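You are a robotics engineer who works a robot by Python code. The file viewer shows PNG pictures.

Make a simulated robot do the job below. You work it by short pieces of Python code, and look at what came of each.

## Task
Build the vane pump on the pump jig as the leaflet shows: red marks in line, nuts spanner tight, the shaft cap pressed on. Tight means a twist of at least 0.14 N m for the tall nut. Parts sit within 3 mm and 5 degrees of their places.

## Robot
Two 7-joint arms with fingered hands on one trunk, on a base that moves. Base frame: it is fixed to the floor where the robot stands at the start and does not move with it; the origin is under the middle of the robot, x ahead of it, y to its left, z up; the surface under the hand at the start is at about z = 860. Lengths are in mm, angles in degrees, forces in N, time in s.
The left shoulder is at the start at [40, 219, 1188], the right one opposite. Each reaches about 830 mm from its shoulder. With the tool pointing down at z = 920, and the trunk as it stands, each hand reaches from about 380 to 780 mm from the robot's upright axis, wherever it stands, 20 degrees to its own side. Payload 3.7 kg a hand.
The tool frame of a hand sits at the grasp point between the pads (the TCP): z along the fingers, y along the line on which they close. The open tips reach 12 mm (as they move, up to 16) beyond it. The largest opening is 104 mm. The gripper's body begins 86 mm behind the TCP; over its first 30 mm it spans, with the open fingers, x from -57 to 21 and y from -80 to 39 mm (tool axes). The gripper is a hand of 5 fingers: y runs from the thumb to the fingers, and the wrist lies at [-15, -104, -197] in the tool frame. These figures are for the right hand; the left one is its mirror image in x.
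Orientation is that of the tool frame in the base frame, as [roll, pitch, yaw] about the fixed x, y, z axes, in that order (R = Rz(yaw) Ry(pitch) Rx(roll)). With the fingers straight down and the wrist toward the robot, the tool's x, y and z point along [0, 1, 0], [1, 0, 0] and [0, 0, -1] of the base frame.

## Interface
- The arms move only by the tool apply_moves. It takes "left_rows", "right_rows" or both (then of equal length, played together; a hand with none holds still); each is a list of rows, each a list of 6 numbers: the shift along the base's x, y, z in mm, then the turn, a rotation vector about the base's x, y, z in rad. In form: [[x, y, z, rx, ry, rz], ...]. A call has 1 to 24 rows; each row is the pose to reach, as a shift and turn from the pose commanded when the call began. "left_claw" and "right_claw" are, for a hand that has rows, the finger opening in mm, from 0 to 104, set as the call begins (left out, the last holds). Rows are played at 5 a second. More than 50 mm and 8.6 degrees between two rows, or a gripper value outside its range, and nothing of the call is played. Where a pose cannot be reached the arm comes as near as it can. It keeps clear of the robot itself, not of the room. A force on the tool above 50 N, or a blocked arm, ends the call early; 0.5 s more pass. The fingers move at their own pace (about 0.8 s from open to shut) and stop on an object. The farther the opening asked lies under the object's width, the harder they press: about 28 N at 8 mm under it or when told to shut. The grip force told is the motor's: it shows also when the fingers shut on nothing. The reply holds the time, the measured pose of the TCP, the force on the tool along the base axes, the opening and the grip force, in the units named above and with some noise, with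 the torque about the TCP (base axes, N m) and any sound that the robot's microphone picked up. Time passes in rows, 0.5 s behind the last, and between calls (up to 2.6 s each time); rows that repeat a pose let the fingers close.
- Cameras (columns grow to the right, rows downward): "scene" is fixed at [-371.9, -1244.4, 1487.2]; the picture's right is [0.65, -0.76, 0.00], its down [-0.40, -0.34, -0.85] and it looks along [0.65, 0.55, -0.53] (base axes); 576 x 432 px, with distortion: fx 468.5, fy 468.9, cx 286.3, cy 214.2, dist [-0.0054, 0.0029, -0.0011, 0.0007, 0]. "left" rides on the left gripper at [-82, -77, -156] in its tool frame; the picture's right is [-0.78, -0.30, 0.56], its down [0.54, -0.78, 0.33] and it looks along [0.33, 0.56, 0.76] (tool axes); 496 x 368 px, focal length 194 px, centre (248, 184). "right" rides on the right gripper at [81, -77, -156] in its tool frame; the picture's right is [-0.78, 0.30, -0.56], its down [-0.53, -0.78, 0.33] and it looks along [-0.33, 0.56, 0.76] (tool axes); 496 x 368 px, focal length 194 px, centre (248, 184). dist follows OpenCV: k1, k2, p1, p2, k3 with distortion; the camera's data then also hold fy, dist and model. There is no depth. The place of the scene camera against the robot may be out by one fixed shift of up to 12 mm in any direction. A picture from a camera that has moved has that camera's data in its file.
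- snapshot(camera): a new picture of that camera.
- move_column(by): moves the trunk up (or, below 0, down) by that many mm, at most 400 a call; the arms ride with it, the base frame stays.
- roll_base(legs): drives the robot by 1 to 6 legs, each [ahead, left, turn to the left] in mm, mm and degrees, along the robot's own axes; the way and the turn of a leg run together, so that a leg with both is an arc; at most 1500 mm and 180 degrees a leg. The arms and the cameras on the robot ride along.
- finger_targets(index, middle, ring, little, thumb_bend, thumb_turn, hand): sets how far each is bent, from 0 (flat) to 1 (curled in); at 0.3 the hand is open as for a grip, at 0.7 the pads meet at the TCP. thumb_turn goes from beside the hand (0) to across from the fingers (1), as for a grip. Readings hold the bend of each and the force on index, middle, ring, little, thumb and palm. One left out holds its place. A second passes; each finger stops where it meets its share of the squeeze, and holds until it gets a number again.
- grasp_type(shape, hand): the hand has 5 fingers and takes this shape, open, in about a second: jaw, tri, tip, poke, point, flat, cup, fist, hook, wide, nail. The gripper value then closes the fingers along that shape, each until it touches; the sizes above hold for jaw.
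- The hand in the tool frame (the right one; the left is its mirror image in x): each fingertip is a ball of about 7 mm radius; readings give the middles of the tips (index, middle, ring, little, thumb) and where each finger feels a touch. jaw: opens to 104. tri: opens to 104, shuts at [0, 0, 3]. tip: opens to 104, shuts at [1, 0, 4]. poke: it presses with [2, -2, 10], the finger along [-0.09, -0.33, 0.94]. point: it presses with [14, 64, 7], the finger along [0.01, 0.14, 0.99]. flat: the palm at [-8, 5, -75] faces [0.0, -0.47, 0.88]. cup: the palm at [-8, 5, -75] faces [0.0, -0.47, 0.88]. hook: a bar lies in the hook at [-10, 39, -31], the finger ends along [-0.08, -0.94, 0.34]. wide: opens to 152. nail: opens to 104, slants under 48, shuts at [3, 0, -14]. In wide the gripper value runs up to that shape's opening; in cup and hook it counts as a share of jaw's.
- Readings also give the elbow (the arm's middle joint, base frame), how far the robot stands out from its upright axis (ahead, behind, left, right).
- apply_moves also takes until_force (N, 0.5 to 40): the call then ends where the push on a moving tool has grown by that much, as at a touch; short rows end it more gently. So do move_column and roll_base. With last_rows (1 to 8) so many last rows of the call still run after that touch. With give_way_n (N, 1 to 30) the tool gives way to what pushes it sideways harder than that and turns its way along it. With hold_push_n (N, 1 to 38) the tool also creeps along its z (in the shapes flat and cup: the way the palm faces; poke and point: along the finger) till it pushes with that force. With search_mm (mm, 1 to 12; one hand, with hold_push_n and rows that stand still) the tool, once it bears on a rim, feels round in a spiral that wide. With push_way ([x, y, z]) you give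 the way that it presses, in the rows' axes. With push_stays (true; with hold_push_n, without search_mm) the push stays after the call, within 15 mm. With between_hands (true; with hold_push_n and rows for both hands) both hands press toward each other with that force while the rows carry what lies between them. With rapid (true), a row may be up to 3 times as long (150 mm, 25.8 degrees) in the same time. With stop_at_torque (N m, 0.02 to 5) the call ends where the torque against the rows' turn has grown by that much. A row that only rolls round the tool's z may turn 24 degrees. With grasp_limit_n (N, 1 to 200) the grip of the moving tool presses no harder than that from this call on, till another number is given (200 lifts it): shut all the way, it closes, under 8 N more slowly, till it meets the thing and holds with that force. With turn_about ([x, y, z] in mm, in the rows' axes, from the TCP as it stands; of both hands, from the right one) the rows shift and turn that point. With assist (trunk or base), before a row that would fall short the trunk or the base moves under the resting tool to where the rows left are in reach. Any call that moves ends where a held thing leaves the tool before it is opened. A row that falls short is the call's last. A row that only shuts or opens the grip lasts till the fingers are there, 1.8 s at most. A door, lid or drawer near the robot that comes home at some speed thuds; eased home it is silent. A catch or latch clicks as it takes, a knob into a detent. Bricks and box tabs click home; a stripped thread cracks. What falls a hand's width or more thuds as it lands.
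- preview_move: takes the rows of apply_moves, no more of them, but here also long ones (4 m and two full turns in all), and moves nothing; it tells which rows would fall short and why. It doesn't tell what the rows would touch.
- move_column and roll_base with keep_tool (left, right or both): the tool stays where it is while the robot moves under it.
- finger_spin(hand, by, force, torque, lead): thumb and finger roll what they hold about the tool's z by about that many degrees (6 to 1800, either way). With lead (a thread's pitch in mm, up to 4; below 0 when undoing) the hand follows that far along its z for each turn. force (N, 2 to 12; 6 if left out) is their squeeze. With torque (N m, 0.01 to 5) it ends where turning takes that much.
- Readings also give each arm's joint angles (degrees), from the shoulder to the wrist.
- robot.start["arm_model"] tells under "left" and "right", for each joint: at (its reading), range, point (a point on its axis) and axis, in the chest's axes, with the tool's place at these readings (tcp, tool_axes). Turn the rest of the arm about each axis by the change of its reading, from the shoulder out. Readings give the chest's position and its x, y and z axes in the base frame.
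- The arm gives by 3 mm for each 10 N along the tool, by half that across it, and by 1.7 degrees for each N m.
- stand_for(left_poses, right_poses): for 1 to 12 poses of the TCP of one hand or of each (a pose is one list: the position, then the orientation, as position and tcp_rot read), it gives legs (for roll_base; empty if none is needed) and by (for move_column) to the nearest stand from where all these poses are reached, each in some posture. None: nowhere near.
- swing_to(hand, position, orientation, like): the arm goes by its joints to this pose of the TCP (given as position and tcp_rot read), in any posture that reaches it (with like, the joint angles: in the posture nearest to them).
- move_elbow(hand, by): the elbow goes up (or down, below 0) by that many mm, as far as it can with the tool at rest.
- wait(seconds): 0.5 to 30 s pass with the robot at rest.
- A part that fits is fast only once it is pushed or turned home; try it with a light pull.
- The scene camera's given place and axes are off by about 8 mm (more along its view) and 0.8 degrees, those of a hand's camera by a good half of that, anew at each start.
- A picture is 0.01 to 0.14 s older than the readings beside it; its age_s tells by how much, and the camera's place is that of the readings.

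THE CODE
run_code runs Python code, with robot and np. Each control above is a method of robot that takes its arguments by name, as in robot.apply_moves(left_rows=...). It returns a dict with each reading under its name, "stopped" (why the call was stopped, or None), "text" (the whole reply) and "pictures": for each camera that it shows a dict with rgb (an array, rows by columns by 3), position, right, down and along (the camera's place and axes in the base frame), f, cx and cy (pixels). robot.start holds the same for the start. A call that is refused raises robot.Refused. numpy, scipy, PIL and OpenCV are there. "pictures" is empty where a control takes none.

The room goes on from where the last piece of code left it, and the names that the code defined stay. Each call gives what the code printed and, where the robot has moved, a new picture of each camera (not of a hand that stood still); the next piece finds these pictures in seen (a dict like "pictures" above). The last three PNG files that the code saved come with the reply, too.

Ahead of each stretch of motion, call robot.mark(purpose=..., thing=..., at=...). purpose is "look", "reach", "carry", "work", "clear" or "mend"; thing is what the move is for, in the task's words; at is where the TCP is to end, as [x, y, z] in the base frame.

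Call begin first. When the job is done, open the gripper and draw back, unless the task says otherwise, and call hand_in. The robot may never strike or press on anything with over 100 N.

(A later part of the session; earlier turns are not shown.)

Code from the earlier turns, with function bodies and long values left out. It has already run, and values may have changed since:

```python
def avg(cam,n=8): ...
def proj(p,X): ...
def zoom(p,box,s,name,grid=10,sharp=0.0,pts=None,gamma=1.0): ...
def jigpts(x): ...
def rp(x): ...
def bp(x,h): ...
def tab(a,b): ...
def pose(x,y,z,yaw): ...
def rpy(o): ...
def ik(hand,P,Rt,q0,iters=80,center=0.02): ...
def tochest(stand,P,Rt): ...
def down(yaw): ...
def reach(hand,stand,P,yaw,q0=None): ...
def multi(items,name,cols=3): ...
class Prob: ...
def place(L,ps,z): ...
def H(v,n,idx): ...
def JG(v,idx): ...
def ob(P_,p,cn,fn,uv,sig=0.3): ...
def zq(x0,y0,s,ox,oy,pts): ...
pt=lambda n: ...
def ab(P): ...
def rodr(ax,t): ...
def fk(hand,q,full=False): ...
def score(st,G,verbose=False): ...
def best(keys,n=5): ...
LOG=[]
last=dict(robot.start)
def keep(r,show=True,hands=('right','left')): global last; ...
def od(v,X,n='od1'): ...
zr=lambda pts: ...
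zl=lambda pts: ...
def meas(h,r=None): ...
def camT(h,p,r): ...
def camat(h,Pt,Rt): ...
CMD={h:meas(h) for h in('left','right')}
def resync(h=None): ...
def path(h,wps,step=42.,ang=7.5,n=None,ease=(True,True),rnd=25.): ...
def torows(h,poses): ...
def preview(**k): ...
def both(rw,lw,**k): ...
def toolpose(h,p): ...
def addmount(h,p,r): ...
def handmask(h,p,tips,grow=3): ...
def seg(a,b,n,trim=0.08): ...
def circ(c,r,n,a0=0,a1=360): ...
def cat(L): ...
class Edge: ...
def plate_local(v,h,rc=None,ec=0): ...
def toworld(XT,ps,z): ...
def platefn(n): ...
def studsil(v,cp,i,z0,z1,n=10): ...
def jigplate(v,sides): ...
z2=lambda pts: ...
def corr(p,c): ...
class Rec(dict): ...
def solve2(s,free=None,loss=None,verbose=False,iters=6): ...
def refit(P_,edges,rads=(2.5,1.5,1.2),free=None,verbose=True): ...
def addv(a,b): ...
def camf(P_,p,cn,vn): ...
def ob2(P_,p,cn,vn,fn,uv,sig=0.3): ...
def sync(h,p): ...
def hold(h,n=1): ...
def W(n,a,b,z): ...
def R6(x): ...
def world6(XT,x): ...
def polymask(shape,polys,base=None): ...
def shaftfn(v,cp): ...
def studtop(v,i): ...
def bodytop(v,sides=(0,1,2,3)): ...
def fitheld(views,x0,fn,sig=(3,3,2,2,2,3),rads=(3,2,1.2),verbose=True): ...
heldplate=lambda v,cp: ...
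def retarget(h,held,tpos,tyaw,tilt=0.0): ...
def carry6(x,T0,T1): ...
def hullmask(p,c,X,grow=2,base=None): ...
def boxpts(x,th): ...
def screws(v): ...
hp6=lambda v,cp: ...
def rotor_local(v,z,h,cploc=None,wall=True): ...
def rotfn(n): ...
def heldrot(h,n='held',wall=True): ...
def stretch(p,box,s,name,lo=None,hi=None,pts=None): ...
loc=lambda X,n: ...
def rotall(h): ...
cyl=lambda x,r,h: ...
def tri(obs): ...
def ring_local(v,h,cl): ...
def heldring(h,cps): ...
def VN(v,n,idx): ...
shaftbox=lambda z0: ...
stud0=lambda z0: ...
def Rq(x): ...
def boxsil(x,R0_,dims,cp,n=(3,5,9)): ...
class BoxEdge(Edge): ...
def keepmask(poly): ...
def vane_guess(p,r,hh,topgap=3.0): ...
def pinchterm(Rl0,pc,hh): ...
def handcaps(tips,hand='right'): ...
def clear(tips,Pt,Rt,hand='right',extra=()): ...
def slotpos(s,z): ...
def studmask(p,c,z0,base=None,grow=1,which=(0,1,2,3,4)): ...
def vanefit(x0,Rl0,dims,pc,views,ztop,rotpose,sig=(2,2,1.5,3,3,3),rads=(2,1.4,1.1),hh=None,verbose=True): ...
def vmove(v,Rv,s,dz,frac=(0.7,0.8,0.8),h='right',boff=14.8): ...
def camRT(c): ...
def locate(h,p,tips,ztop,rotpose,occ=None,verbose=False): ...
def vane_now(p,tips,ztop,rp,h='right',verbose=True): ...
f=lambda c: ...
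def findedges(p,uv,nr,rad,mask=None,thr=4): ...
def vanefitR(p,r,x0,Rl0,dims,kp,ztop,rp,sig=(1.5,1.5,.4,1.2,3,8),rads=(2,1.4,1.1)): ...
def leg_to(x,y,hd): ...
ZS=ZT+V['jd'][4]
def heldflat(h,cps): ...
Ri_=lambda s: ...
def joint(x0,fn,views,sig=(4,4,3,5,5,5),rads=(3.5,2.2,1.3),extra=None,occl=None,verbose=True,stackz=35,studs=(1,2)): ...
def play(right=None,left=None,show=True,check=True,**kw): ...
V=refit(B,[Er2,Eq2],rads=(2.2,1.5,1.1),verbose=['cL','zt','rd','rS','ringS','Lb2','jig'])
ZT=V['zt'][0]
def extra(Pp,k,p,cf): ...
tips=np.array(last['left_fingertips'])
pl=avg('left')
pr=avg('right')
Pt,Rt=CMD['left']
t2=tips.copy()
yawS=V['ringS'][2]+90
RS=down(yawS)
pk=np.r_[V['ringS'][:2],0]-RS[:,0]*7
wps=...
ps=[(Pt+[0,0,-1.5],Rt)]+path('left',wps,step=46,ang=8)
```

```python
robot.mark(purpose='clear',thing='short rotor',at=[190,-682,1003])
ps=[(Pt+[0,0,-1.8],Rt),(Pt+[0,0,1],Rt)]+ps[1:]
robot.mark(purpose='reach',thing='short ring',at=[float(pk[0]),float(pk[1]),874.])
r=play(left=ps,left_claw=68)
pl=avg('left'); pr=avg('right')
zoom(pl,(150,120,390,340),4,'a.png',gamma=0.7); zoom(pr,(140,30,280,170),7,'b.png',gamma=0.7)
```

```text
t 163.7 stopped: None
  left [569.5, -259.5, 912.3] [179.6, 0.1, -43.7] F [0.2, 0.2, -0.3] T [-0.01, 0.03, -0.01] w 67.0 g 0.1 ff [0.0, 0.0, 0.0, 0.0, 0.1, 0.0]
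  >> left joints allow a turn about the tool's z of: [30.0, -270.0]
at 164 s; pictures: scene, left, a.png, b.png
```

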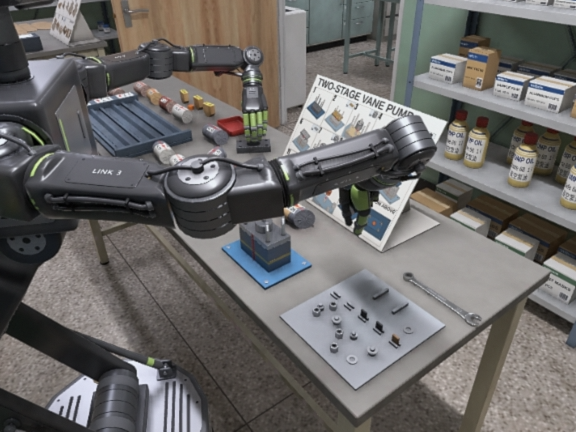

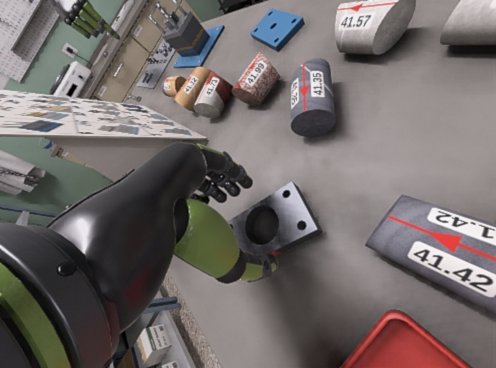

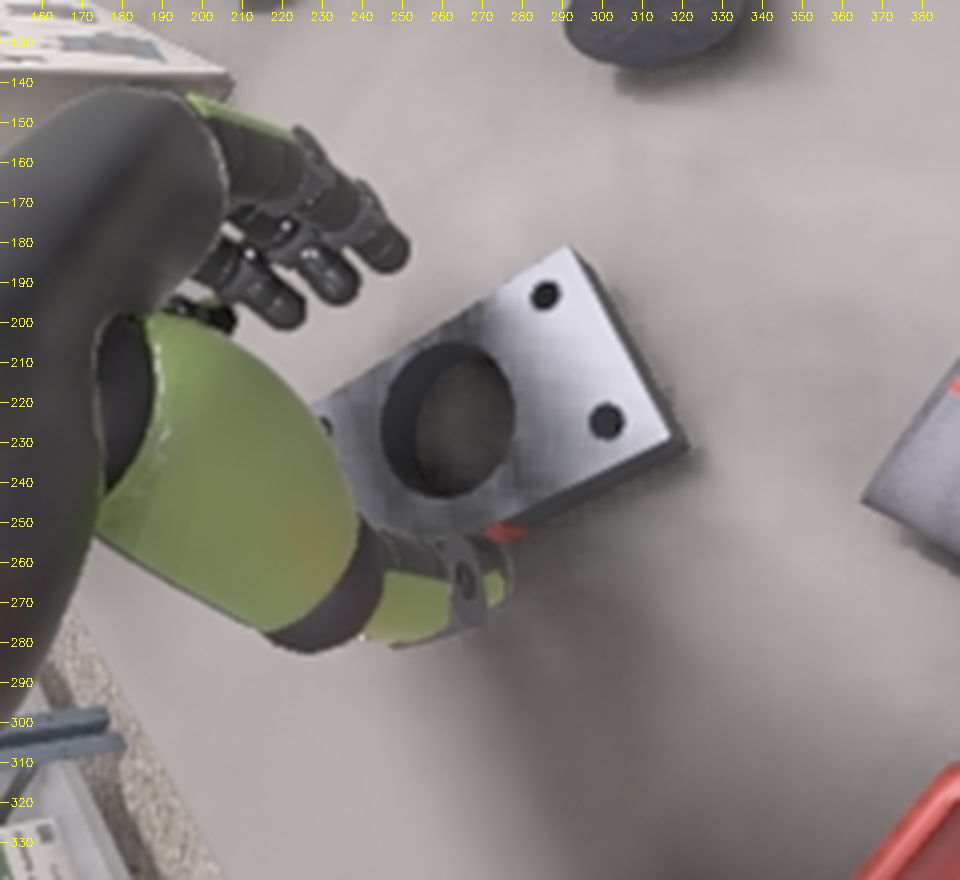

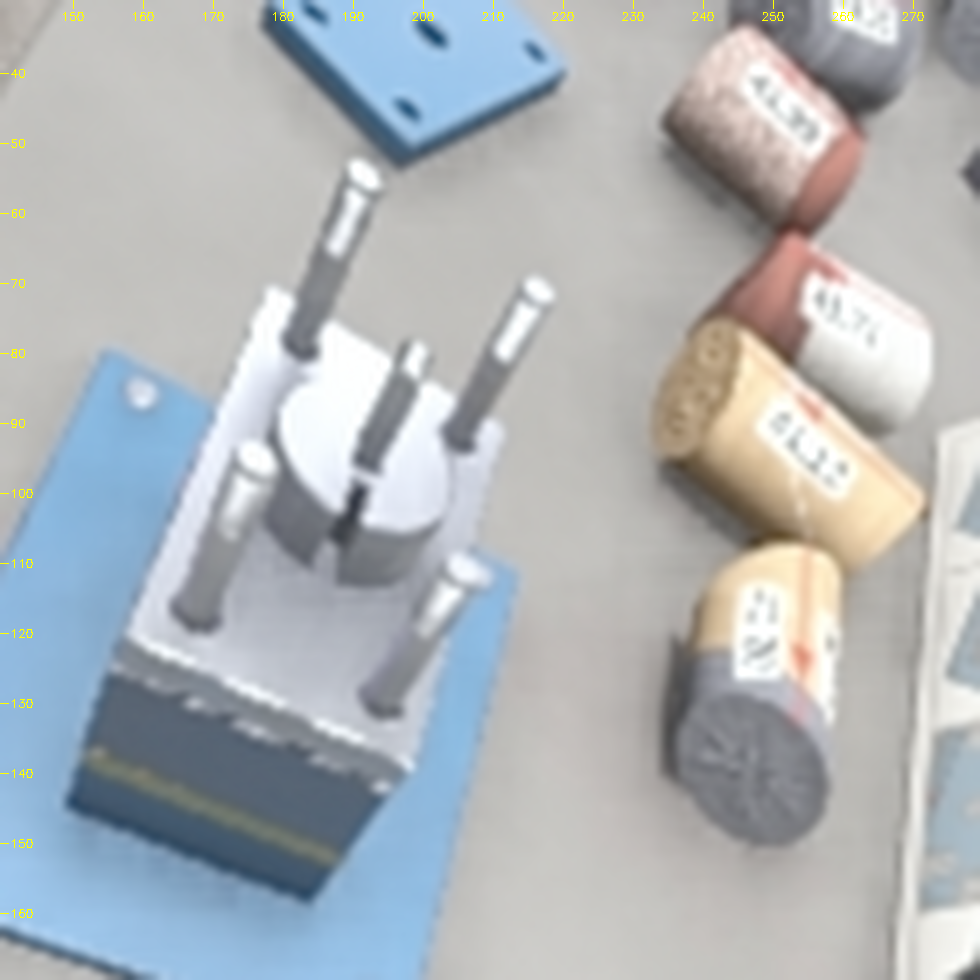

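```python
def fitplate(n,h,p,tips,hfix=None):
    Pp=Prob(); Pp.v=dict(V); Pp.add(n,V[n],(5,5,4,0.3))
    cn='cL' if h=='left' else 'cR'; cf=camf(Pp,p,cn,'vw0')
    e=Edge(p,cf,platefn(n),handmask(h,p,tips,2))
    v=refit(Pp,[e],rads=(4,2.5,1.3),free=[n])
    c=cf(v); X=platefn(n)(v,c['position']); X=X[0] if isinstance(X,tuple) else X
    return v,proj(c,np.array(X)[:,:3] if np.array(X).ndim==2 else np.array(X)[0])
vv,uv=fitplate('ringS','left',pl,last['left_fingertips'])
zoom(pl,(210,160,340,280),8,'a.png',gamma=0.7,pts=uv)
sync('left',pl)
x0=np.r_[W('jig',0,0,952),0,0,V['jig'][2]]
v2,es,Pp=joint(x0,rotall(18.7),[('right',pr,last['right_fingertips'],studmask(pr,corr(pr,V['cR']),[0,1,2,3]) if False else None)],sig=(0.5,0.5,3,.5,.5,5),stackz=73)
```

```text
ringS [ 577.42 -265.01 -134.02   18.7 ] +- [0.1  0.16 0.18 0.26]
wrms 0.336 79
sync left [ 571.26 -259.75  912.37] [179.69   0.17 -43.75]
held [ 192.89 -677.64  953.81    0.     -0.12  -10.65] +- [0.19 0.45 0.52 0.45 0.43 0.78]
vw0 [-0.08 -0.12 -0.05 -0.8   0.4  -0.09 -0.    0.   -0.  ] +- [0.05 0.05 0.06 0.27 0.28 0.33 0.   0.   0.  ]
wrms 0.542 152
rel jig [  0.2    0.16 953.81] tilt [ 0.   -0.12] dyaw 1.3788822987217682
at 164 s; pictures: a.png
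```

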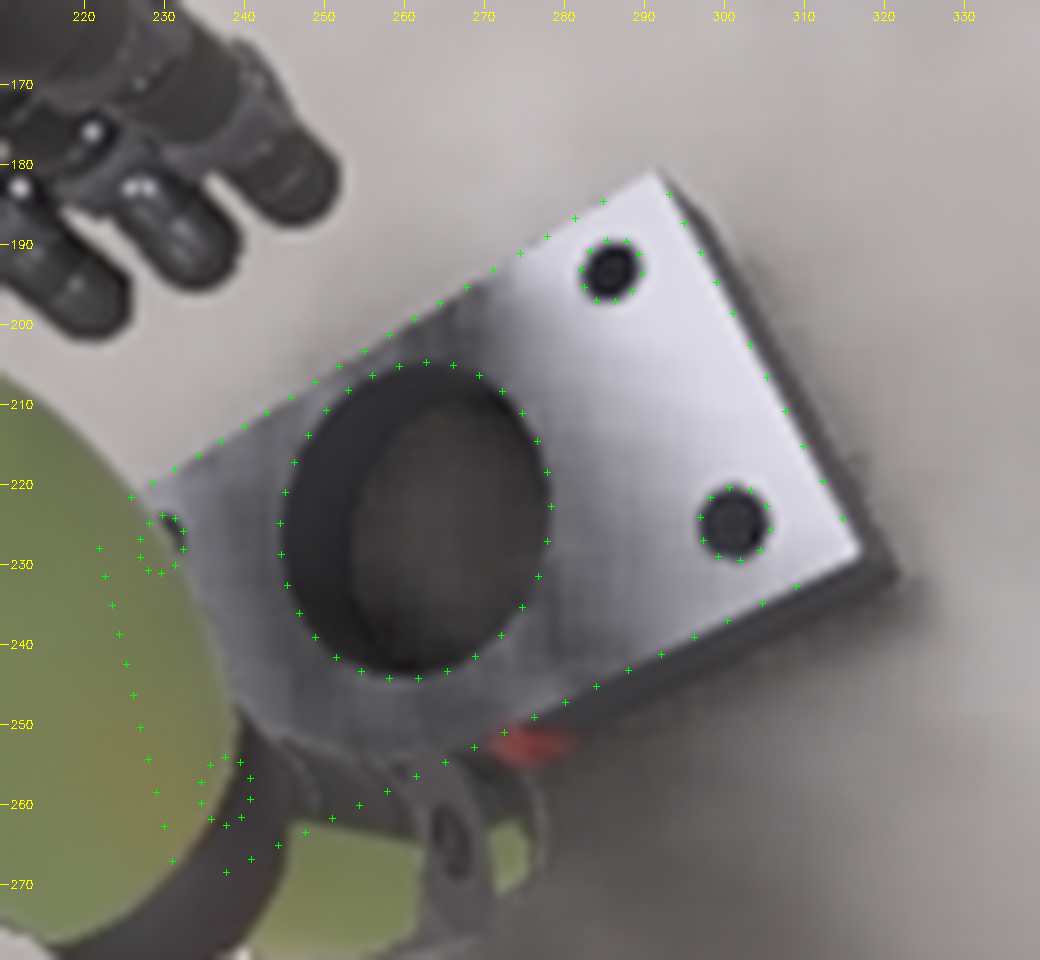

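```python
V['ringS']=vv['ringS']; yawS=V['ringS'][2]+90; RS=down(yawS)
pk=np.r_[V['ringS'][:2],0]-RS[:,0]*7; pk[2]=ZT+14.0
robot.mark(purpose='reach',thing='short ring',at=pk.tolist())
ps=[(np.r_[pk[:2],902],RS),(np.r_[pk[:2],887],RS),(np.r_[pk[:2],877.5],RS),(pk,RS)]
r=play(left=ps)
print(r['left_fingertips'])
pl=avg('left',4); print(toolpose('left',pl)[0])
vv,uv=fitplate('ringS','left',pl,last['left_fingertips'])
Pt,Rt=toolpose('left',pl); print('ring in tool',Rt.T@(np.r_[vv['ringS'][:2],ZT]-Pt))
```

```text
t 164.7 stopped: None
  left [572.3, -260.6, 876.1] [-180.0, 0.2, -44.1] F [-0.6, 0.0, 0.4] T [0.0, 0.02, 0.05] w 67.0 g 0.1 ff [0.1, 0.1, 0.1, 0.1, 0.1, 0.1]
  >> left joints allow a turn about the tool's z of: [30.0, -270.0]
[[-5.9, 41.0, 4.5], [10.8, 41.5, 4.7], [28.0, 42.3, 0.3], [41.6, 42.3, -12.0], [-0.1, -41.2, 3.0]]
[ 571.29 -261.48  875.15]
ringS [ 576.4  -266.09 -134.02   18.67] +- [0.13 0.19 0.22 0.25]
wrms 0.384 61
ring in tool [ 6.93 -0.27 14.96]
at 165 s; pictures: scene, left
```

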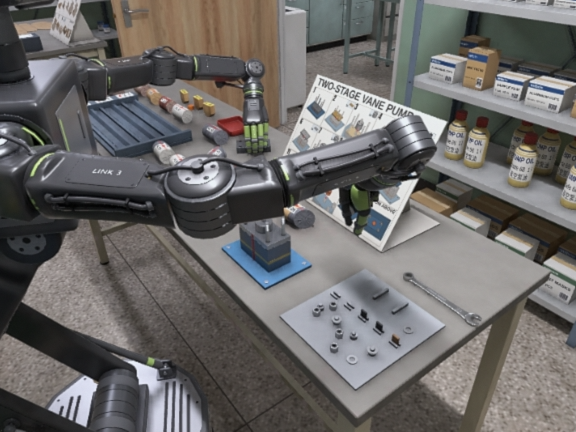

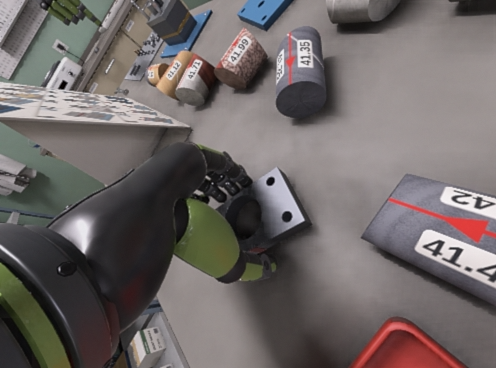

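```python
Pt,Rt=CMD['left']
r=play(left=[(Pt+[0,0,-1.0],Rt)]*3,left_claw=43.5,grasp_limit_n=40)
print(r['left_fingertips'])
```

```text
t 165.8 stopped: None
  left [572.2, -260.5, 875.7] [-179.9, 0.3, -44.2] F [0.7, -0.4, 1.0] T [0.07, -0.05, -0.03] w 48.2 g 25.0 ff [14.3, 8.4, 3.4, 0.0, 26.6, 0.0]
  >> left joints allow a turn about the tool's z of: [30.0, -270.0]
[[-6.6, 33.9, 4.3], [10.7, 33.9, 3.9], [27.3, 33.6, 0.2], [43.2, 30.0, -12.1], [0.7, -33.1, 3.0]]
at 166 s; pictures: scene, left
```

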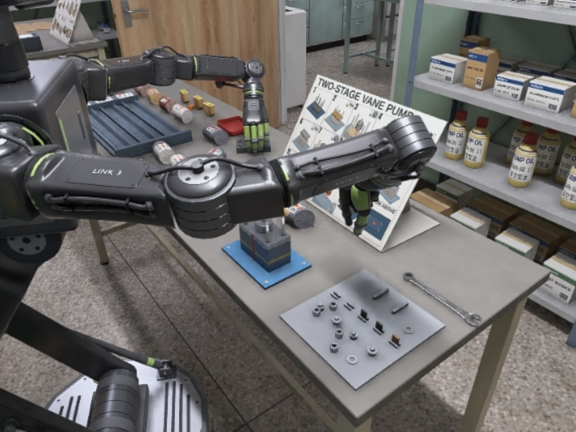

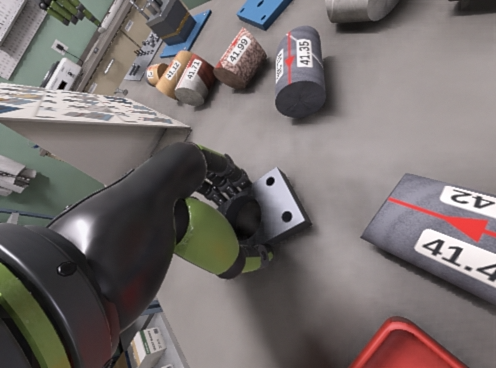

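```python
Pt,Rt=CMD['left']
yawJ=V['jig'][2]+90; RJ=down(yawJ)
tg=W('jig',0,0,1006)-RJ[:,0]*7
wps=[(np.r_[Pt[:2],925],None),(np.array([450,-320,1000.]),5),(np.array([340,-500,1028.]),48),(np.r_[tg[:2],1030],yawJ),(tg,yawJ)]
ps=path('left',wps,step=42,ang=7.8,rnd=14)
print(len(ps))
for p_,R_ in ps: print(np.round(p_),round(np.degrees(np.arctan2(R_[1,0],R_[0,0]))))
pv=robot.preview_move(left_rows=torows('left',ps[:24])); print(pv['text'])
```

```text
21
[ 572. -260.  892.] -44
[ 570. -261.  925.] -43
[ 551. -271.  938.] -35
[ 531. -280.  950.] -28
[ 512. -290.  962.] -20
[ 493. -299.  974.] -12
[ 474. -308.  986.] -4
[ 454. -318.  997.] 3
[ 435. -345. 1004.] 11
[ 415. -377. 1009.] 19
[ 395. -409. 1014.] 26
[ 376. -442. 1019.] 34
[ 356. -474. 1024.] 42
[ 334. -507. 1028.] 49
[ 308. -539. 1028.] 54
[ 282. -571. 1029.] 60
[ 256. -604. 1029.] 65
[ 230. -636. 1029.] 70
[ 204. -668. 1030.] 75
[ 191. -685. 1018.] 78
[ 191. -685. 1006.] 78
every row is in reach
left fingertips at the last pose, as now bent (base frame): [[222.0, -698.0, 1004.0], [225.0, -682.0, 1004.0], [229.0, -666.0, 1008.0], [228.0, -649.0, 1020.0], [158.0, -678.0, 1005.0]]
at 166 s; pictures: scene
```

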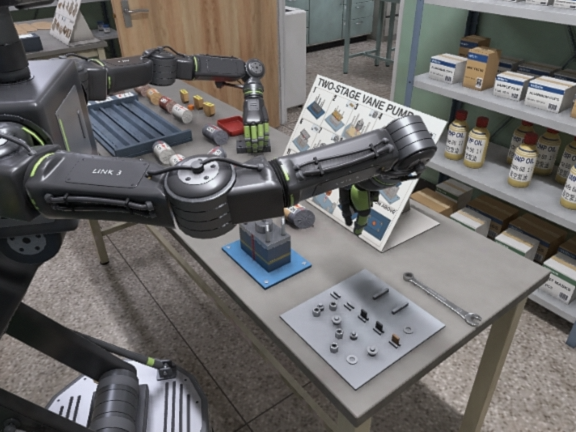

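```python
robot.mark(purpose='carry',thing='short ring',at=[float(tg[0]),float(tg[1]),948.])
ps=[(Pt+[0,0,5],Rt)]+ps
r=play(left=ps)
pl=avg('left'); pr=avg('right')
zoom(pl,(190,130,370,300),5,'a.png',gamma=0.7); zoom(pr,(140,10,280,150),7,'b.png',gamma=0.7)
```

```text
t 171.3 stopped: None
  left [190.2, -686.9, 1007.3] [179.9, 0.2, 77.7] F [0.6, 0.6, -5.9] T [-0.03, 0.0, -0.02] w 48.6 g 18.6 ff [9.5, 5.4, 2.5, 0.0, 17.4, 0.0]
  >> left joints allow a turn about the tool's z of: [200.0, -50.0]
at 171 s; pictures: scene, left, a.png, b.png
```

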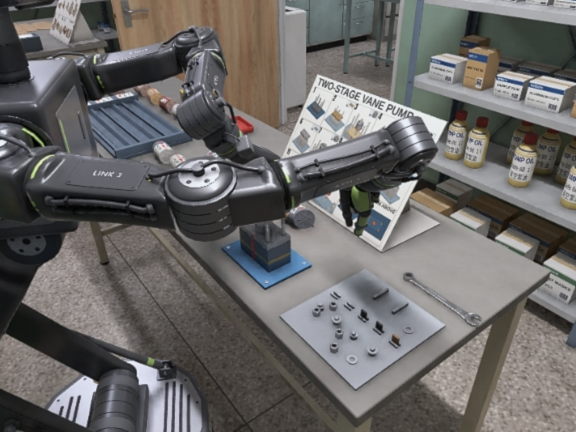

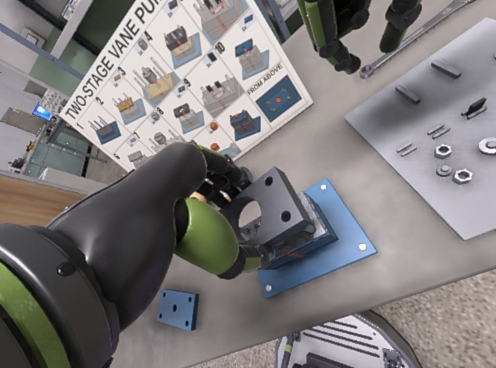

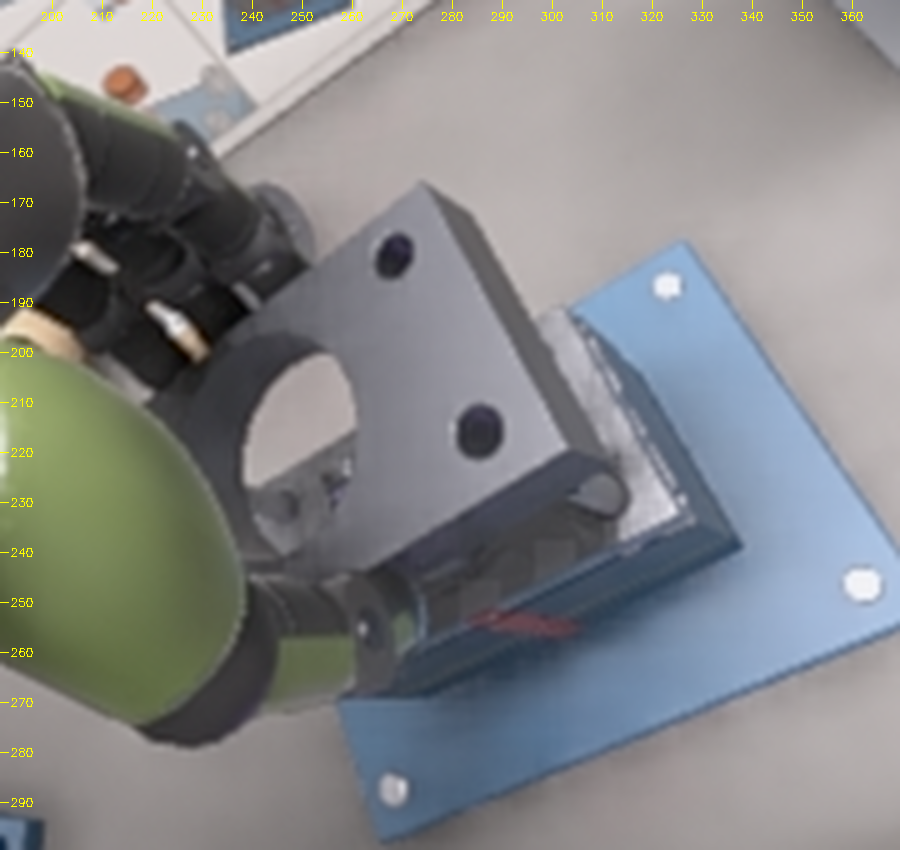

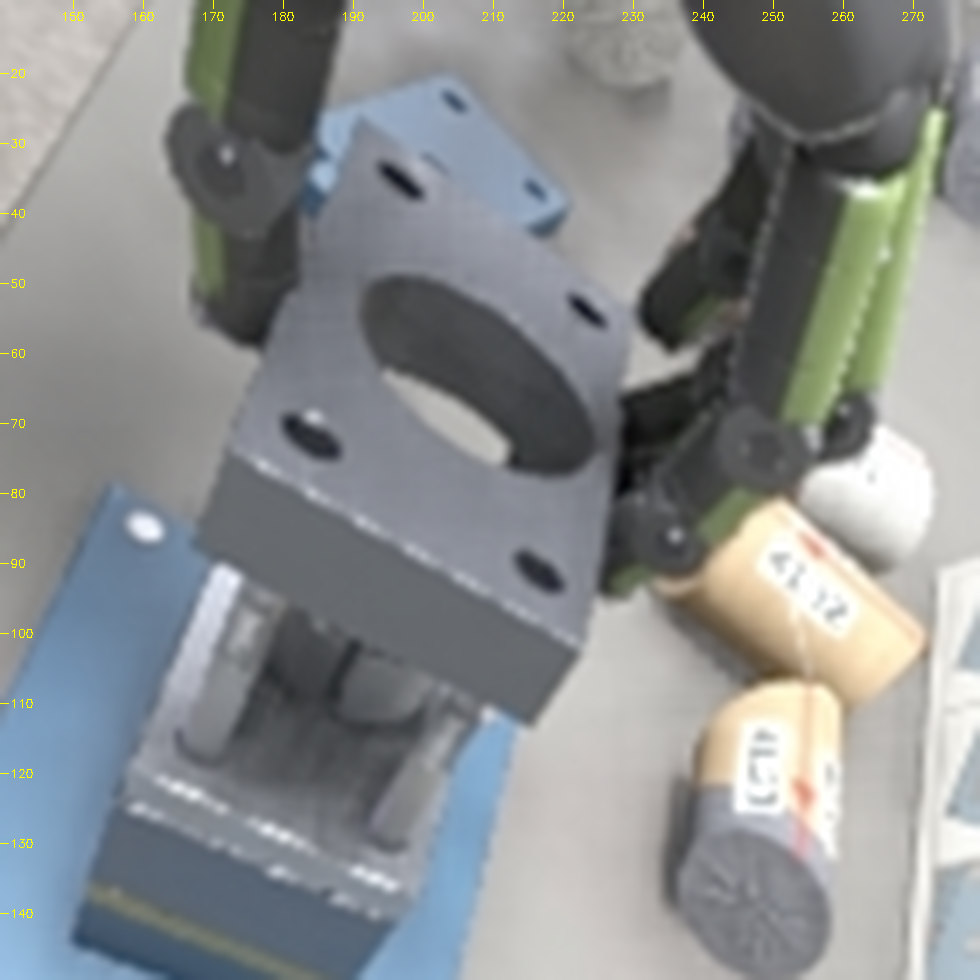

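```python
def ringfit(x0,mR,h=18.8,stackz=73,fn=heldring,hand='left',ml=None,show=True,boxes=((190,130,370,300),(140,10,280,150))):
    occ=np.array([x0[:3]+R6(x0)@np.array([a*30,b*54,z]) for a in(-1,1) for b in(-1,1) for z in(0,-h)])
    vs=[('left',pl,last['left_fingertips'],ml),('right',pr,last['right_fingertips'],mR)]
    v,es,Pp=joint(x0,fn(h,x0),vs,occl=occ,stackz=stackz)
    hb=v['held'].copy(); hb[:3]+=R6(hb)@np.array([0,0,-h]); print('bottom',loc(hb[:3],'jig')+[0,0,ZT])
    if show:
      for k,(p,cn,box,nm) in enumerate([(pl,'cL',boxes[0],'a.png'),(pr,'cR',boxes[1],'b.png')]):
        c=corr(p,V[cn]+v['vw%d'%k]); X=fn(h,x0)(v,c['position'])
        X=X[0] if isinstance(X,tuple) else X
        zoom(p,box,6,nm,gamma=0.7,pts=proj(c,np.array(X).reshape(-1,np.array(X).shape[-1])[:,:3]))
    return v,hb
Pt,Rt=toolpose('left',pl)
x0=np.r_[Pt+Rt@np.array([7,0,-4.5]),0,0,V['jig'][2]]
mR=polymask((368,496),[[(160,0),(190,0),(186,30),(183,50),(177,61),(165,58)],[(229,40),(250,0),(285,0),(270,80),(226,98),(226,80),(229,64)]])
v,hb=ringfit(x0,mR)
```

```text
held [ 189.65 -678.95 1009.44   -4.58   -0.25  -11.06] +- [0.16 0.2  0.29 0.13 0.23 0.13]
vw0 [ 0.11  0.06 -0.08  0.35 -0.8   0.09  0.   -0.    0.  ] +- [0.05 0.05 0.06 0.26 0.27 0.3  0.   0.   0.  ]
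vw1 [-0.05 -0.12 -0.1  -0.65  0.1  -0.09 -0.    0.   -0.  ] +- [0.05 0.05 0.06 0.28 0.29 0.34 0.   0.   0.  ]
wrms 0.505 264
rel jig [  -2.7    -1.8  1009.44] tilt [-4.58 -0.25] dyaw 0.9731271236691335
bottom [ -2.6  -3.3 990.7]
at 171 s; pictures: a.png, b.png
```

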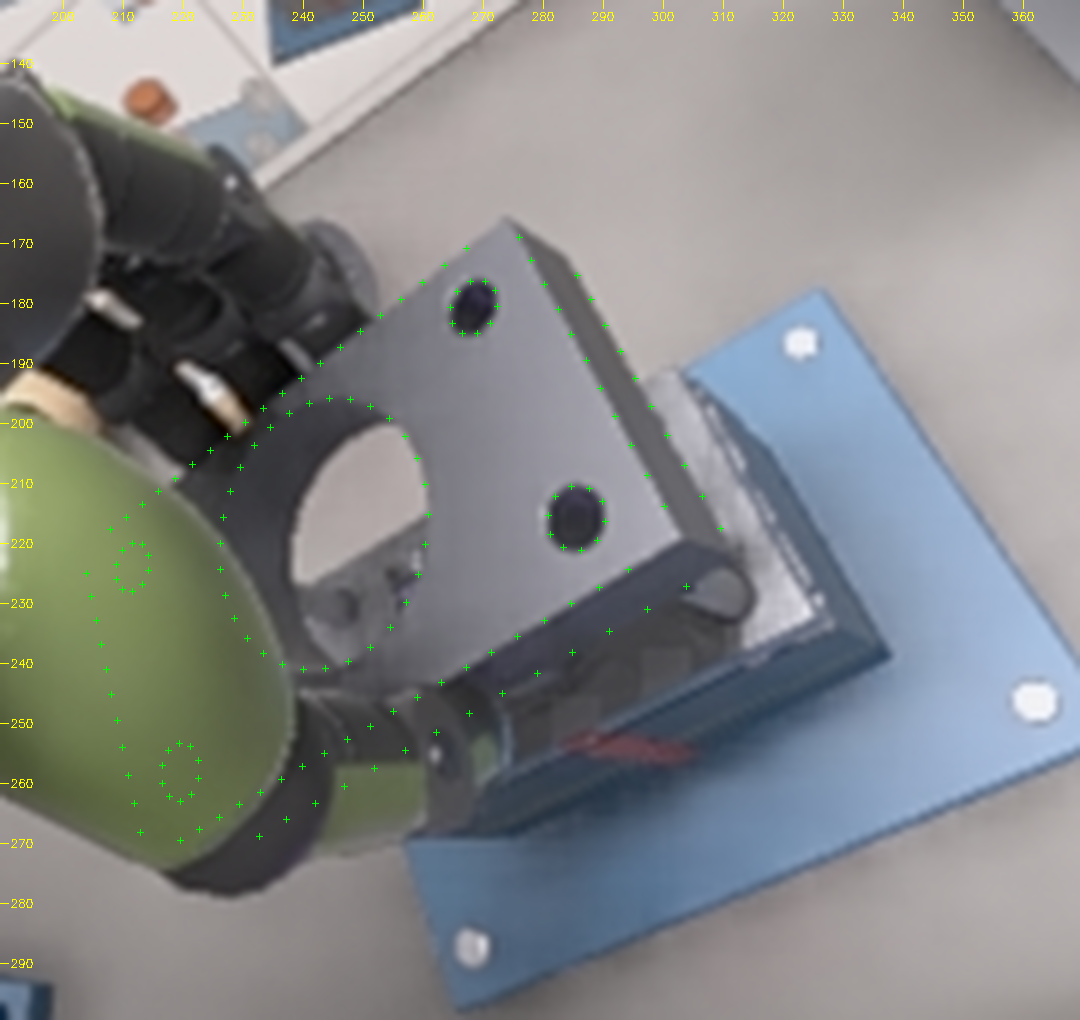

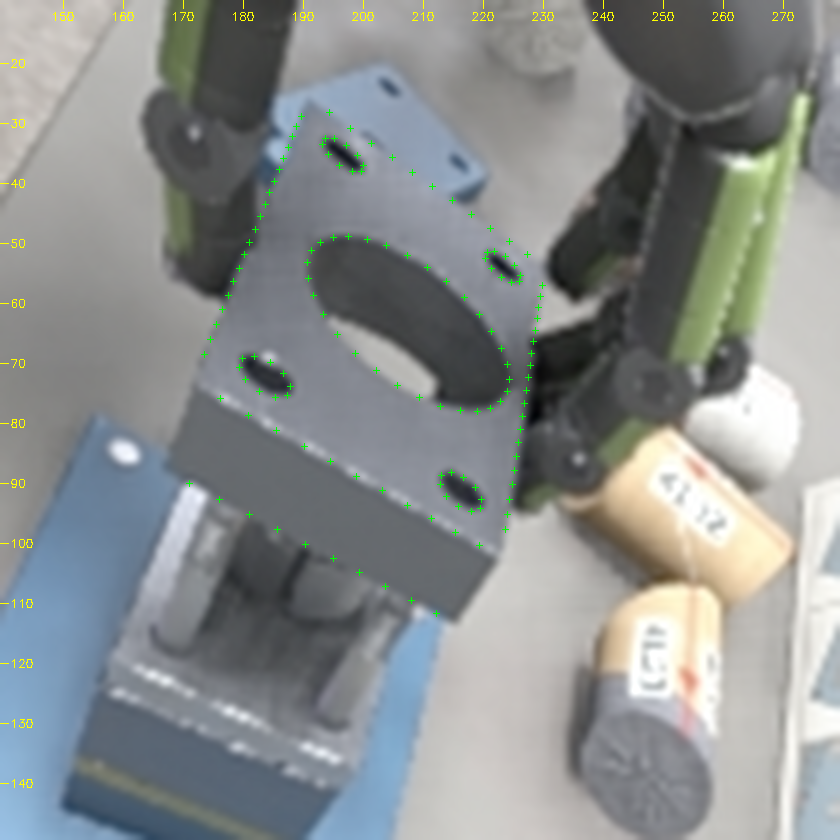

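```python
T0=CMD['left']
tp,tR=retarget('left',hb,W('jig',-0.3,-0.5,ZS+4),V['jig'][2],1.0)
print(tp-T0[0])
ps=[(np.r_[tp[:2],T0[0][2]-0.5],tR),(np.r_[tp[:2],tp[2]+2],tR),(tp,tR)]
r=play(left=ps)
x0=carry6(v['held'],T0,CMD['left'])
pl=avg('left'); pr=avg('right')
mR=polymask((368,496),[[(160,0),(190,0),(184,35),(181,55),(175,68),(162,62)],[(229,40),(250,0),(285,0),(270,85),(224,104),(225,85),(228,68)]])
v,hb=ringfit(x0,mR)
```

```text
[ 2.57  1.03 -8.11]
t 172.2 stopped: None
  left [193.2, -685.1, 1000.1] [-179.5, -4.4, 76.8] F [-0.3, 0.3, -6.6] T [-0.07, 0.0, -0.01] w 48.6 g 17.8 ff [10.0, 5.9, 2.0, 0.0, 17.9, 0.0]
  >> left joints allow a turn about the tool's z of: [190.0, -40.0]
held [ 192.91 -677.1  1002.43   -0.63    0.45  -12.  ] +- [0.16 0.22 0.29 0.14 0.25 0.14]
vw0 [ 0.02  0.07 -0.07  0.53 -0.36  0.05  0.   -0.    0.  ] +- [0.06 0.05 0.06 0.26 0.27 0.29 0.   0.   0.  ]
vw1 [-0.06 -0.12 -0.09 -0.68 -0.02 -0.03  0.    0.   -0.  ] +- [0.05 0.05 0.06 0.28 0.29 0.34 0.   0.   0.  ]
wrms 0.498 266
rel jig [   0.1     0.69 1002.43] tilt [-0.63  0.45] dyaw 0.030605666112764496
bottom [ -0.04   0.48 983.63]
at 172 s; pictures: scene, left, a.png, b.png
```

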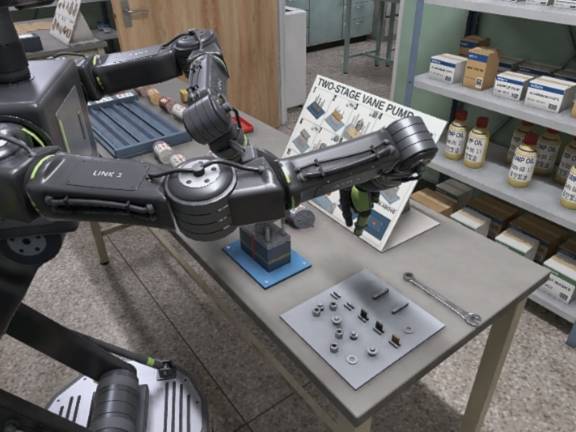

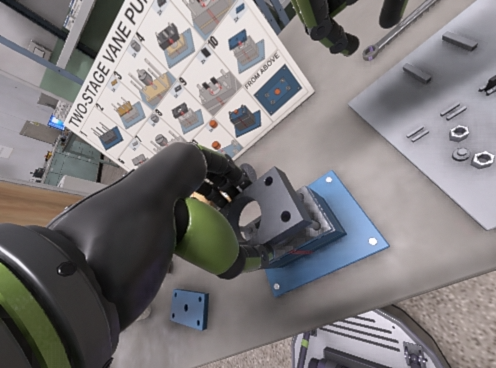

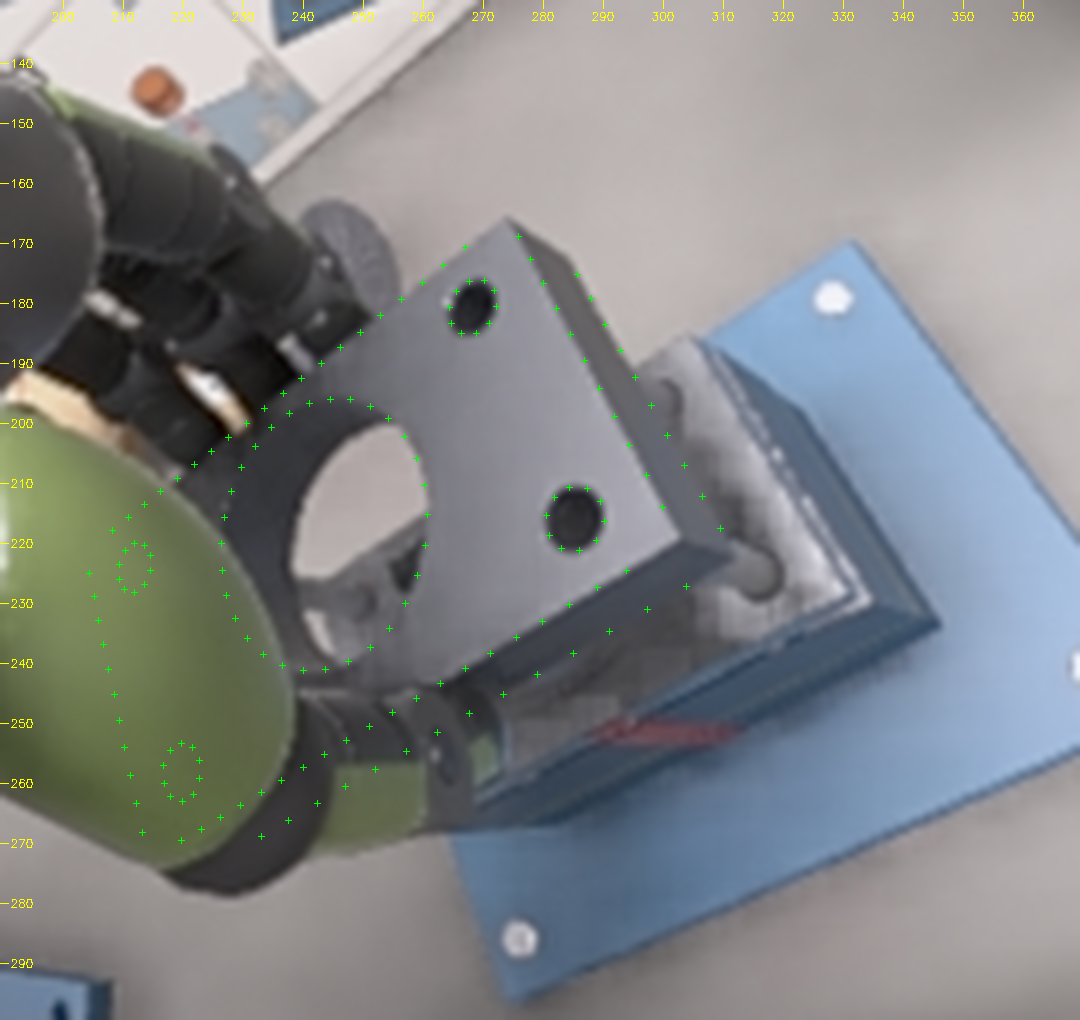

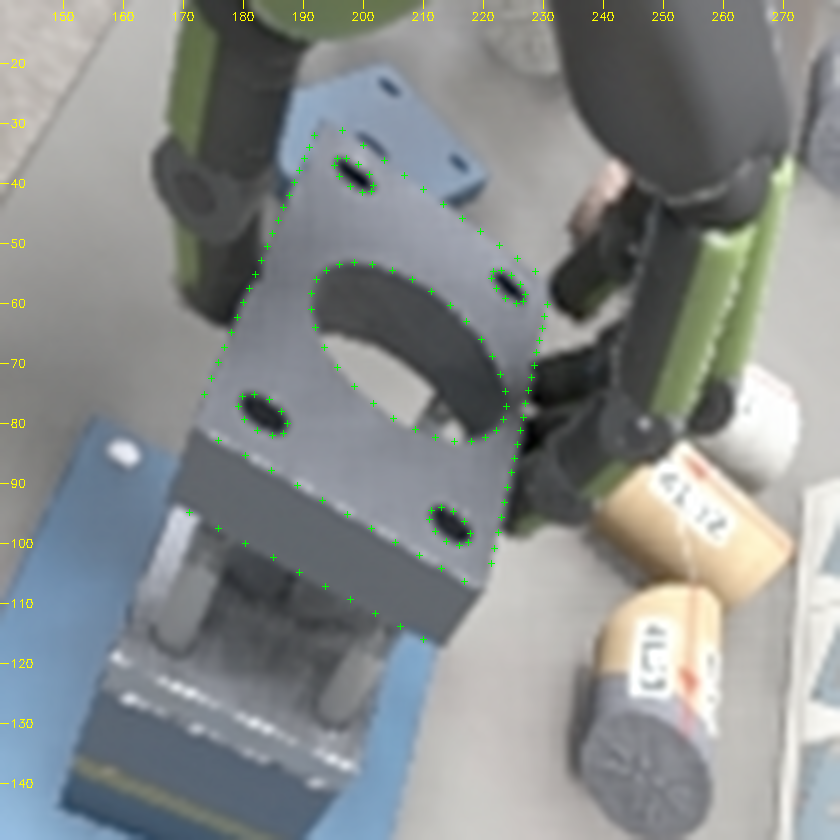

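```python
T0=CMD['left']; hb0=hb.copy()
tp,tR=retarget('left',hb,W('jig',-0.15,0.1,hb[2]),V['jig'][2],0.6)
ua=W('jig',1,0,0)-W('jig',0,0,0); ub=W('jig',0,1,0)-W('jig',0,0,0)
ps=[(tp+[0,0,-d]-ua*s,tR) for d,s in ((2,0),(4.5,0),(7,0),(11,0),(16,0.1),(21,0.3),(26,0.5),(29,0.6),(32,0.6),(36,0.6))]
r=play(left=ps,until_force=4.5)
print(r['left_fingertips'])
```

```text
t 174.3 stopped: stopped in row 8 (left hand): the force on the tool changed by as much as was asked; the commanded pose now lies on the row's line, as far along as the tool got
  left [191.9, -684.5, 979.9] [-179.8, -5.1, 76.9] F [0.7, -0.9, -6.0] T [-0.03, -0.04, 0.04] w 48.6 g 18.1 ff [9.5, 6.2, 2.3, 0.0, 18.0, 0.0]
  >> left joints allow a turn about the tool's z of: [190.0, -40.0] | stopped in row 8 (left hand): the force on the tool changed by as much as was asked; the commanded pose now lies on the row's line, as far along as the tool got
[[-6.4, 34.1, 3.6], [10.7, 33.9, 3.9], [27.8, 33.9, 0.5], [42.8, 29.6, -12.2], [0.8, -34.1, 2.7]]
at 174 s; pictures: scene, left
```

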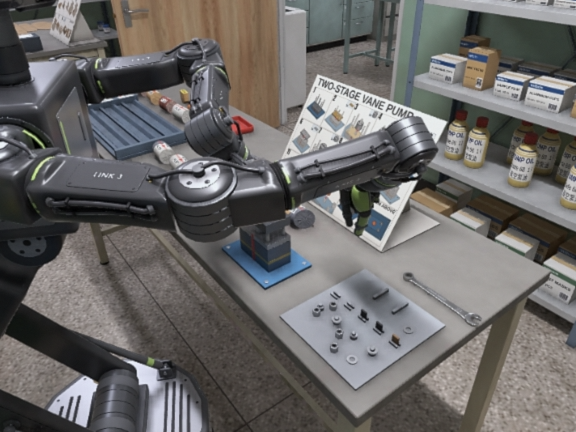

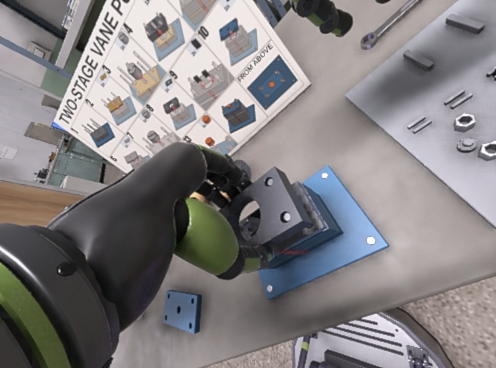

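```python
x0=carry6(v['held'],T0,CMD['left'])
pl=avg('left'); pr=avg('right'); print(toolpose('left',pl)[0])
mR=polymask((368,496),[[(155,0),(190,0),(181,50),(178,68),(172,80),(158,75)],[(226,50),(235,0),(285,0),(270,95),(219,114),(220,95),(224,78)]])
v,hb=ringfit(x0,mR)
```

```text
[ 191.07 -684.64  979.66]
held [ 192.75 -677.5   981.86   -0.33    0.03  -12.67] +- [0.19 0.21 0.31 0.15 0.27 0.14]
vw0 [ 0.04  0.01 -0.06  0.1  -0.55  0.5   0.   -0.    0.  ] +- [0.06 0.06 0.06 0.26 0.27 0.28 0.   0.   0.  ]
vw1 [-0.03 -0.12 -0.12 -0.74  0.01 -0.04  0.    0.   -0.  ] +- [0.05 0.05 0.06 0.29 0.3  0.34 0.   0.   0.  ]
wrms 0.533 260
rel jig [  0.03   0.27 981.87] tilt [-0.33  0.03] dyaw -0.6389665063171162
bottom [  0.02   0.16 963.07]
at 174 s; pictures: a.png, b.png
```

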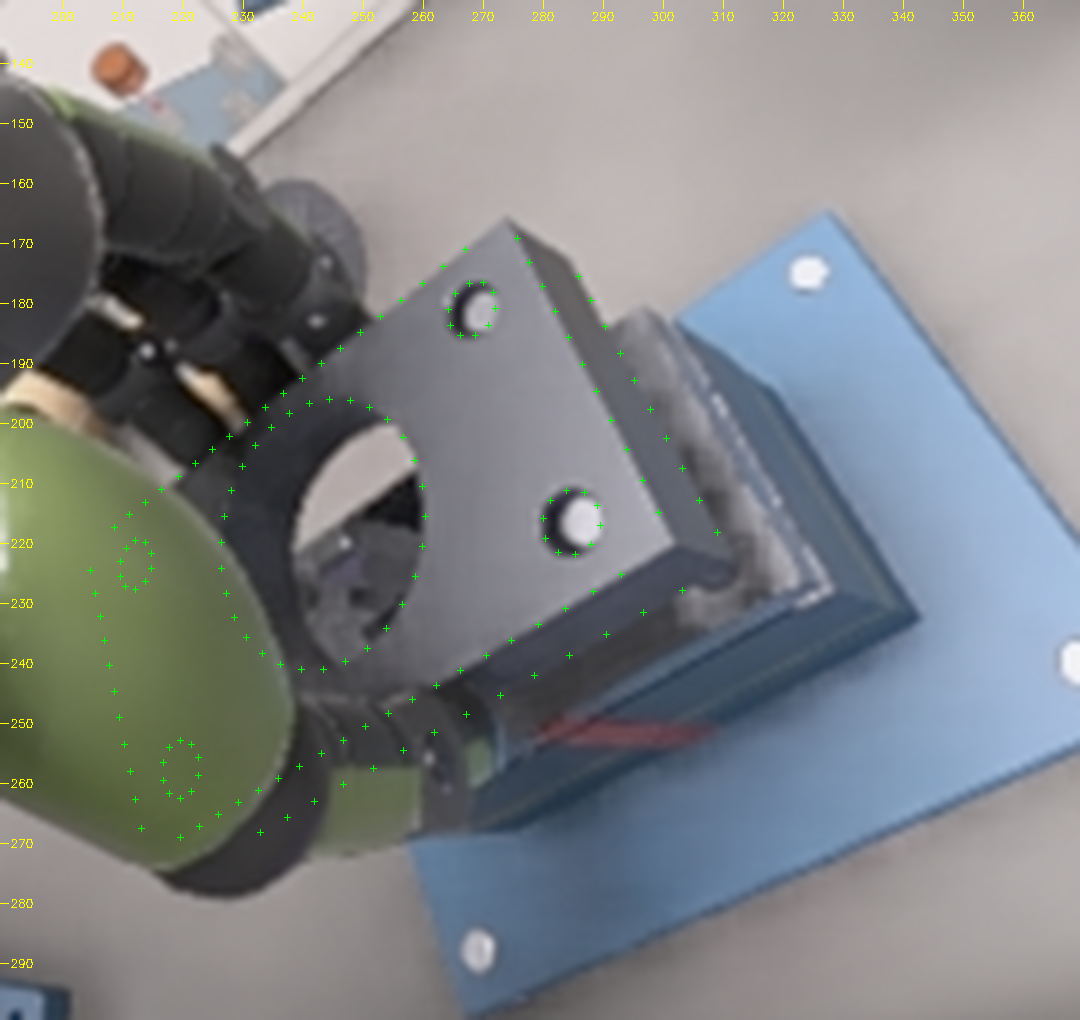

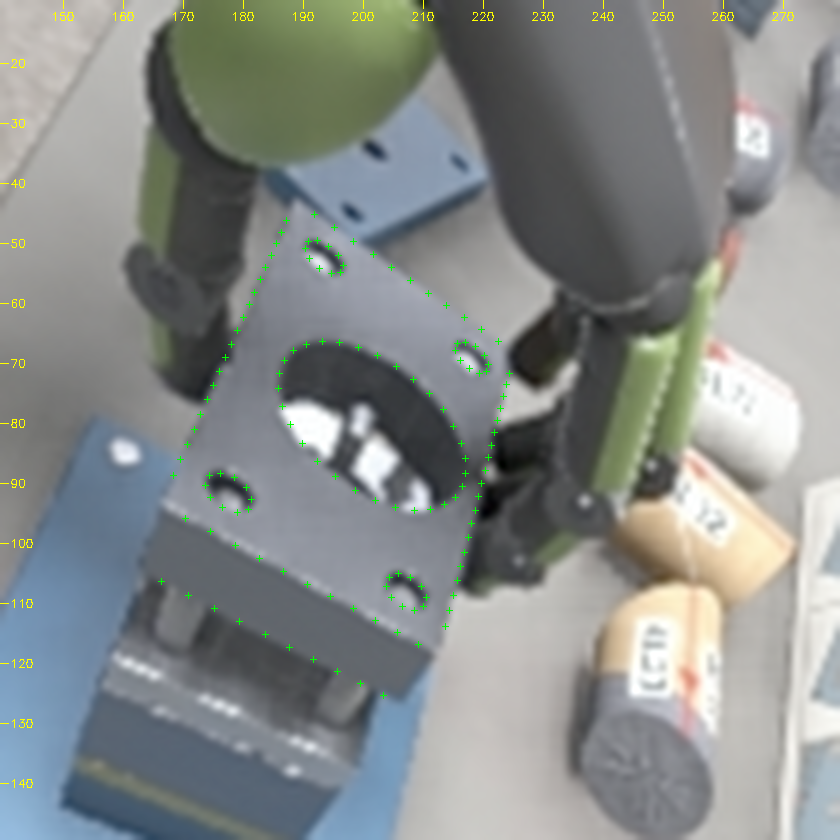

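```python
sync('left',pl); T0=CMD['left']
tp,tR=retarget('left',hb,W('jig',0.0,0.05,hb[2]),V['jig'][2],0.6)
ps=[(tp+[0,0,-d]-ua*s,tR) for d,s in ((1,0),(3,0),(5.5,0),(8,0.1),(10.5,0.3),(13,0.4),(17,0.4),(22,0.3),(26,0.2),(29,0.2),(31,0.2),(33,0.2))]
r=play(left=ps,until_force=6)
print(r['left_fingertips'])
```

```text
sync left [ 191.07 -684.64  979.66] [179.97  -5.13  76.87]
t 177.4 stopped: stopped in row 12 (left hand): the force on the tool changed by as much as was asked; the commanded pose now lies on the row's line, as far along as the tool got
  left [192.3, -685.1, 953.3] [-180.0, -5.0, 77.4] F [-0.6, -0.9, -5.3] T [-0.06, -0.05, 0.0] w 48.6 g 18.5 ff [9.7, 6.3, 2.2, 0.1, 18.3, 0.0]
  >> left joints allow a turn about the tool's z of: [190.0, -40.0] | stopped in row 12 (left hand): the force on the tool changed by as much as was asked; the commanded pose now lies on the row's line, as far along as the tool got
[[-6.4, 34.1, 3.6], [10.7, 33.9, 3.9], [27.8, 33.9, 0.5], [42.8, 29.6, -12.2], [-0.2, -33.9, 2.9]]
at 177 s; pictures: scene, left
```

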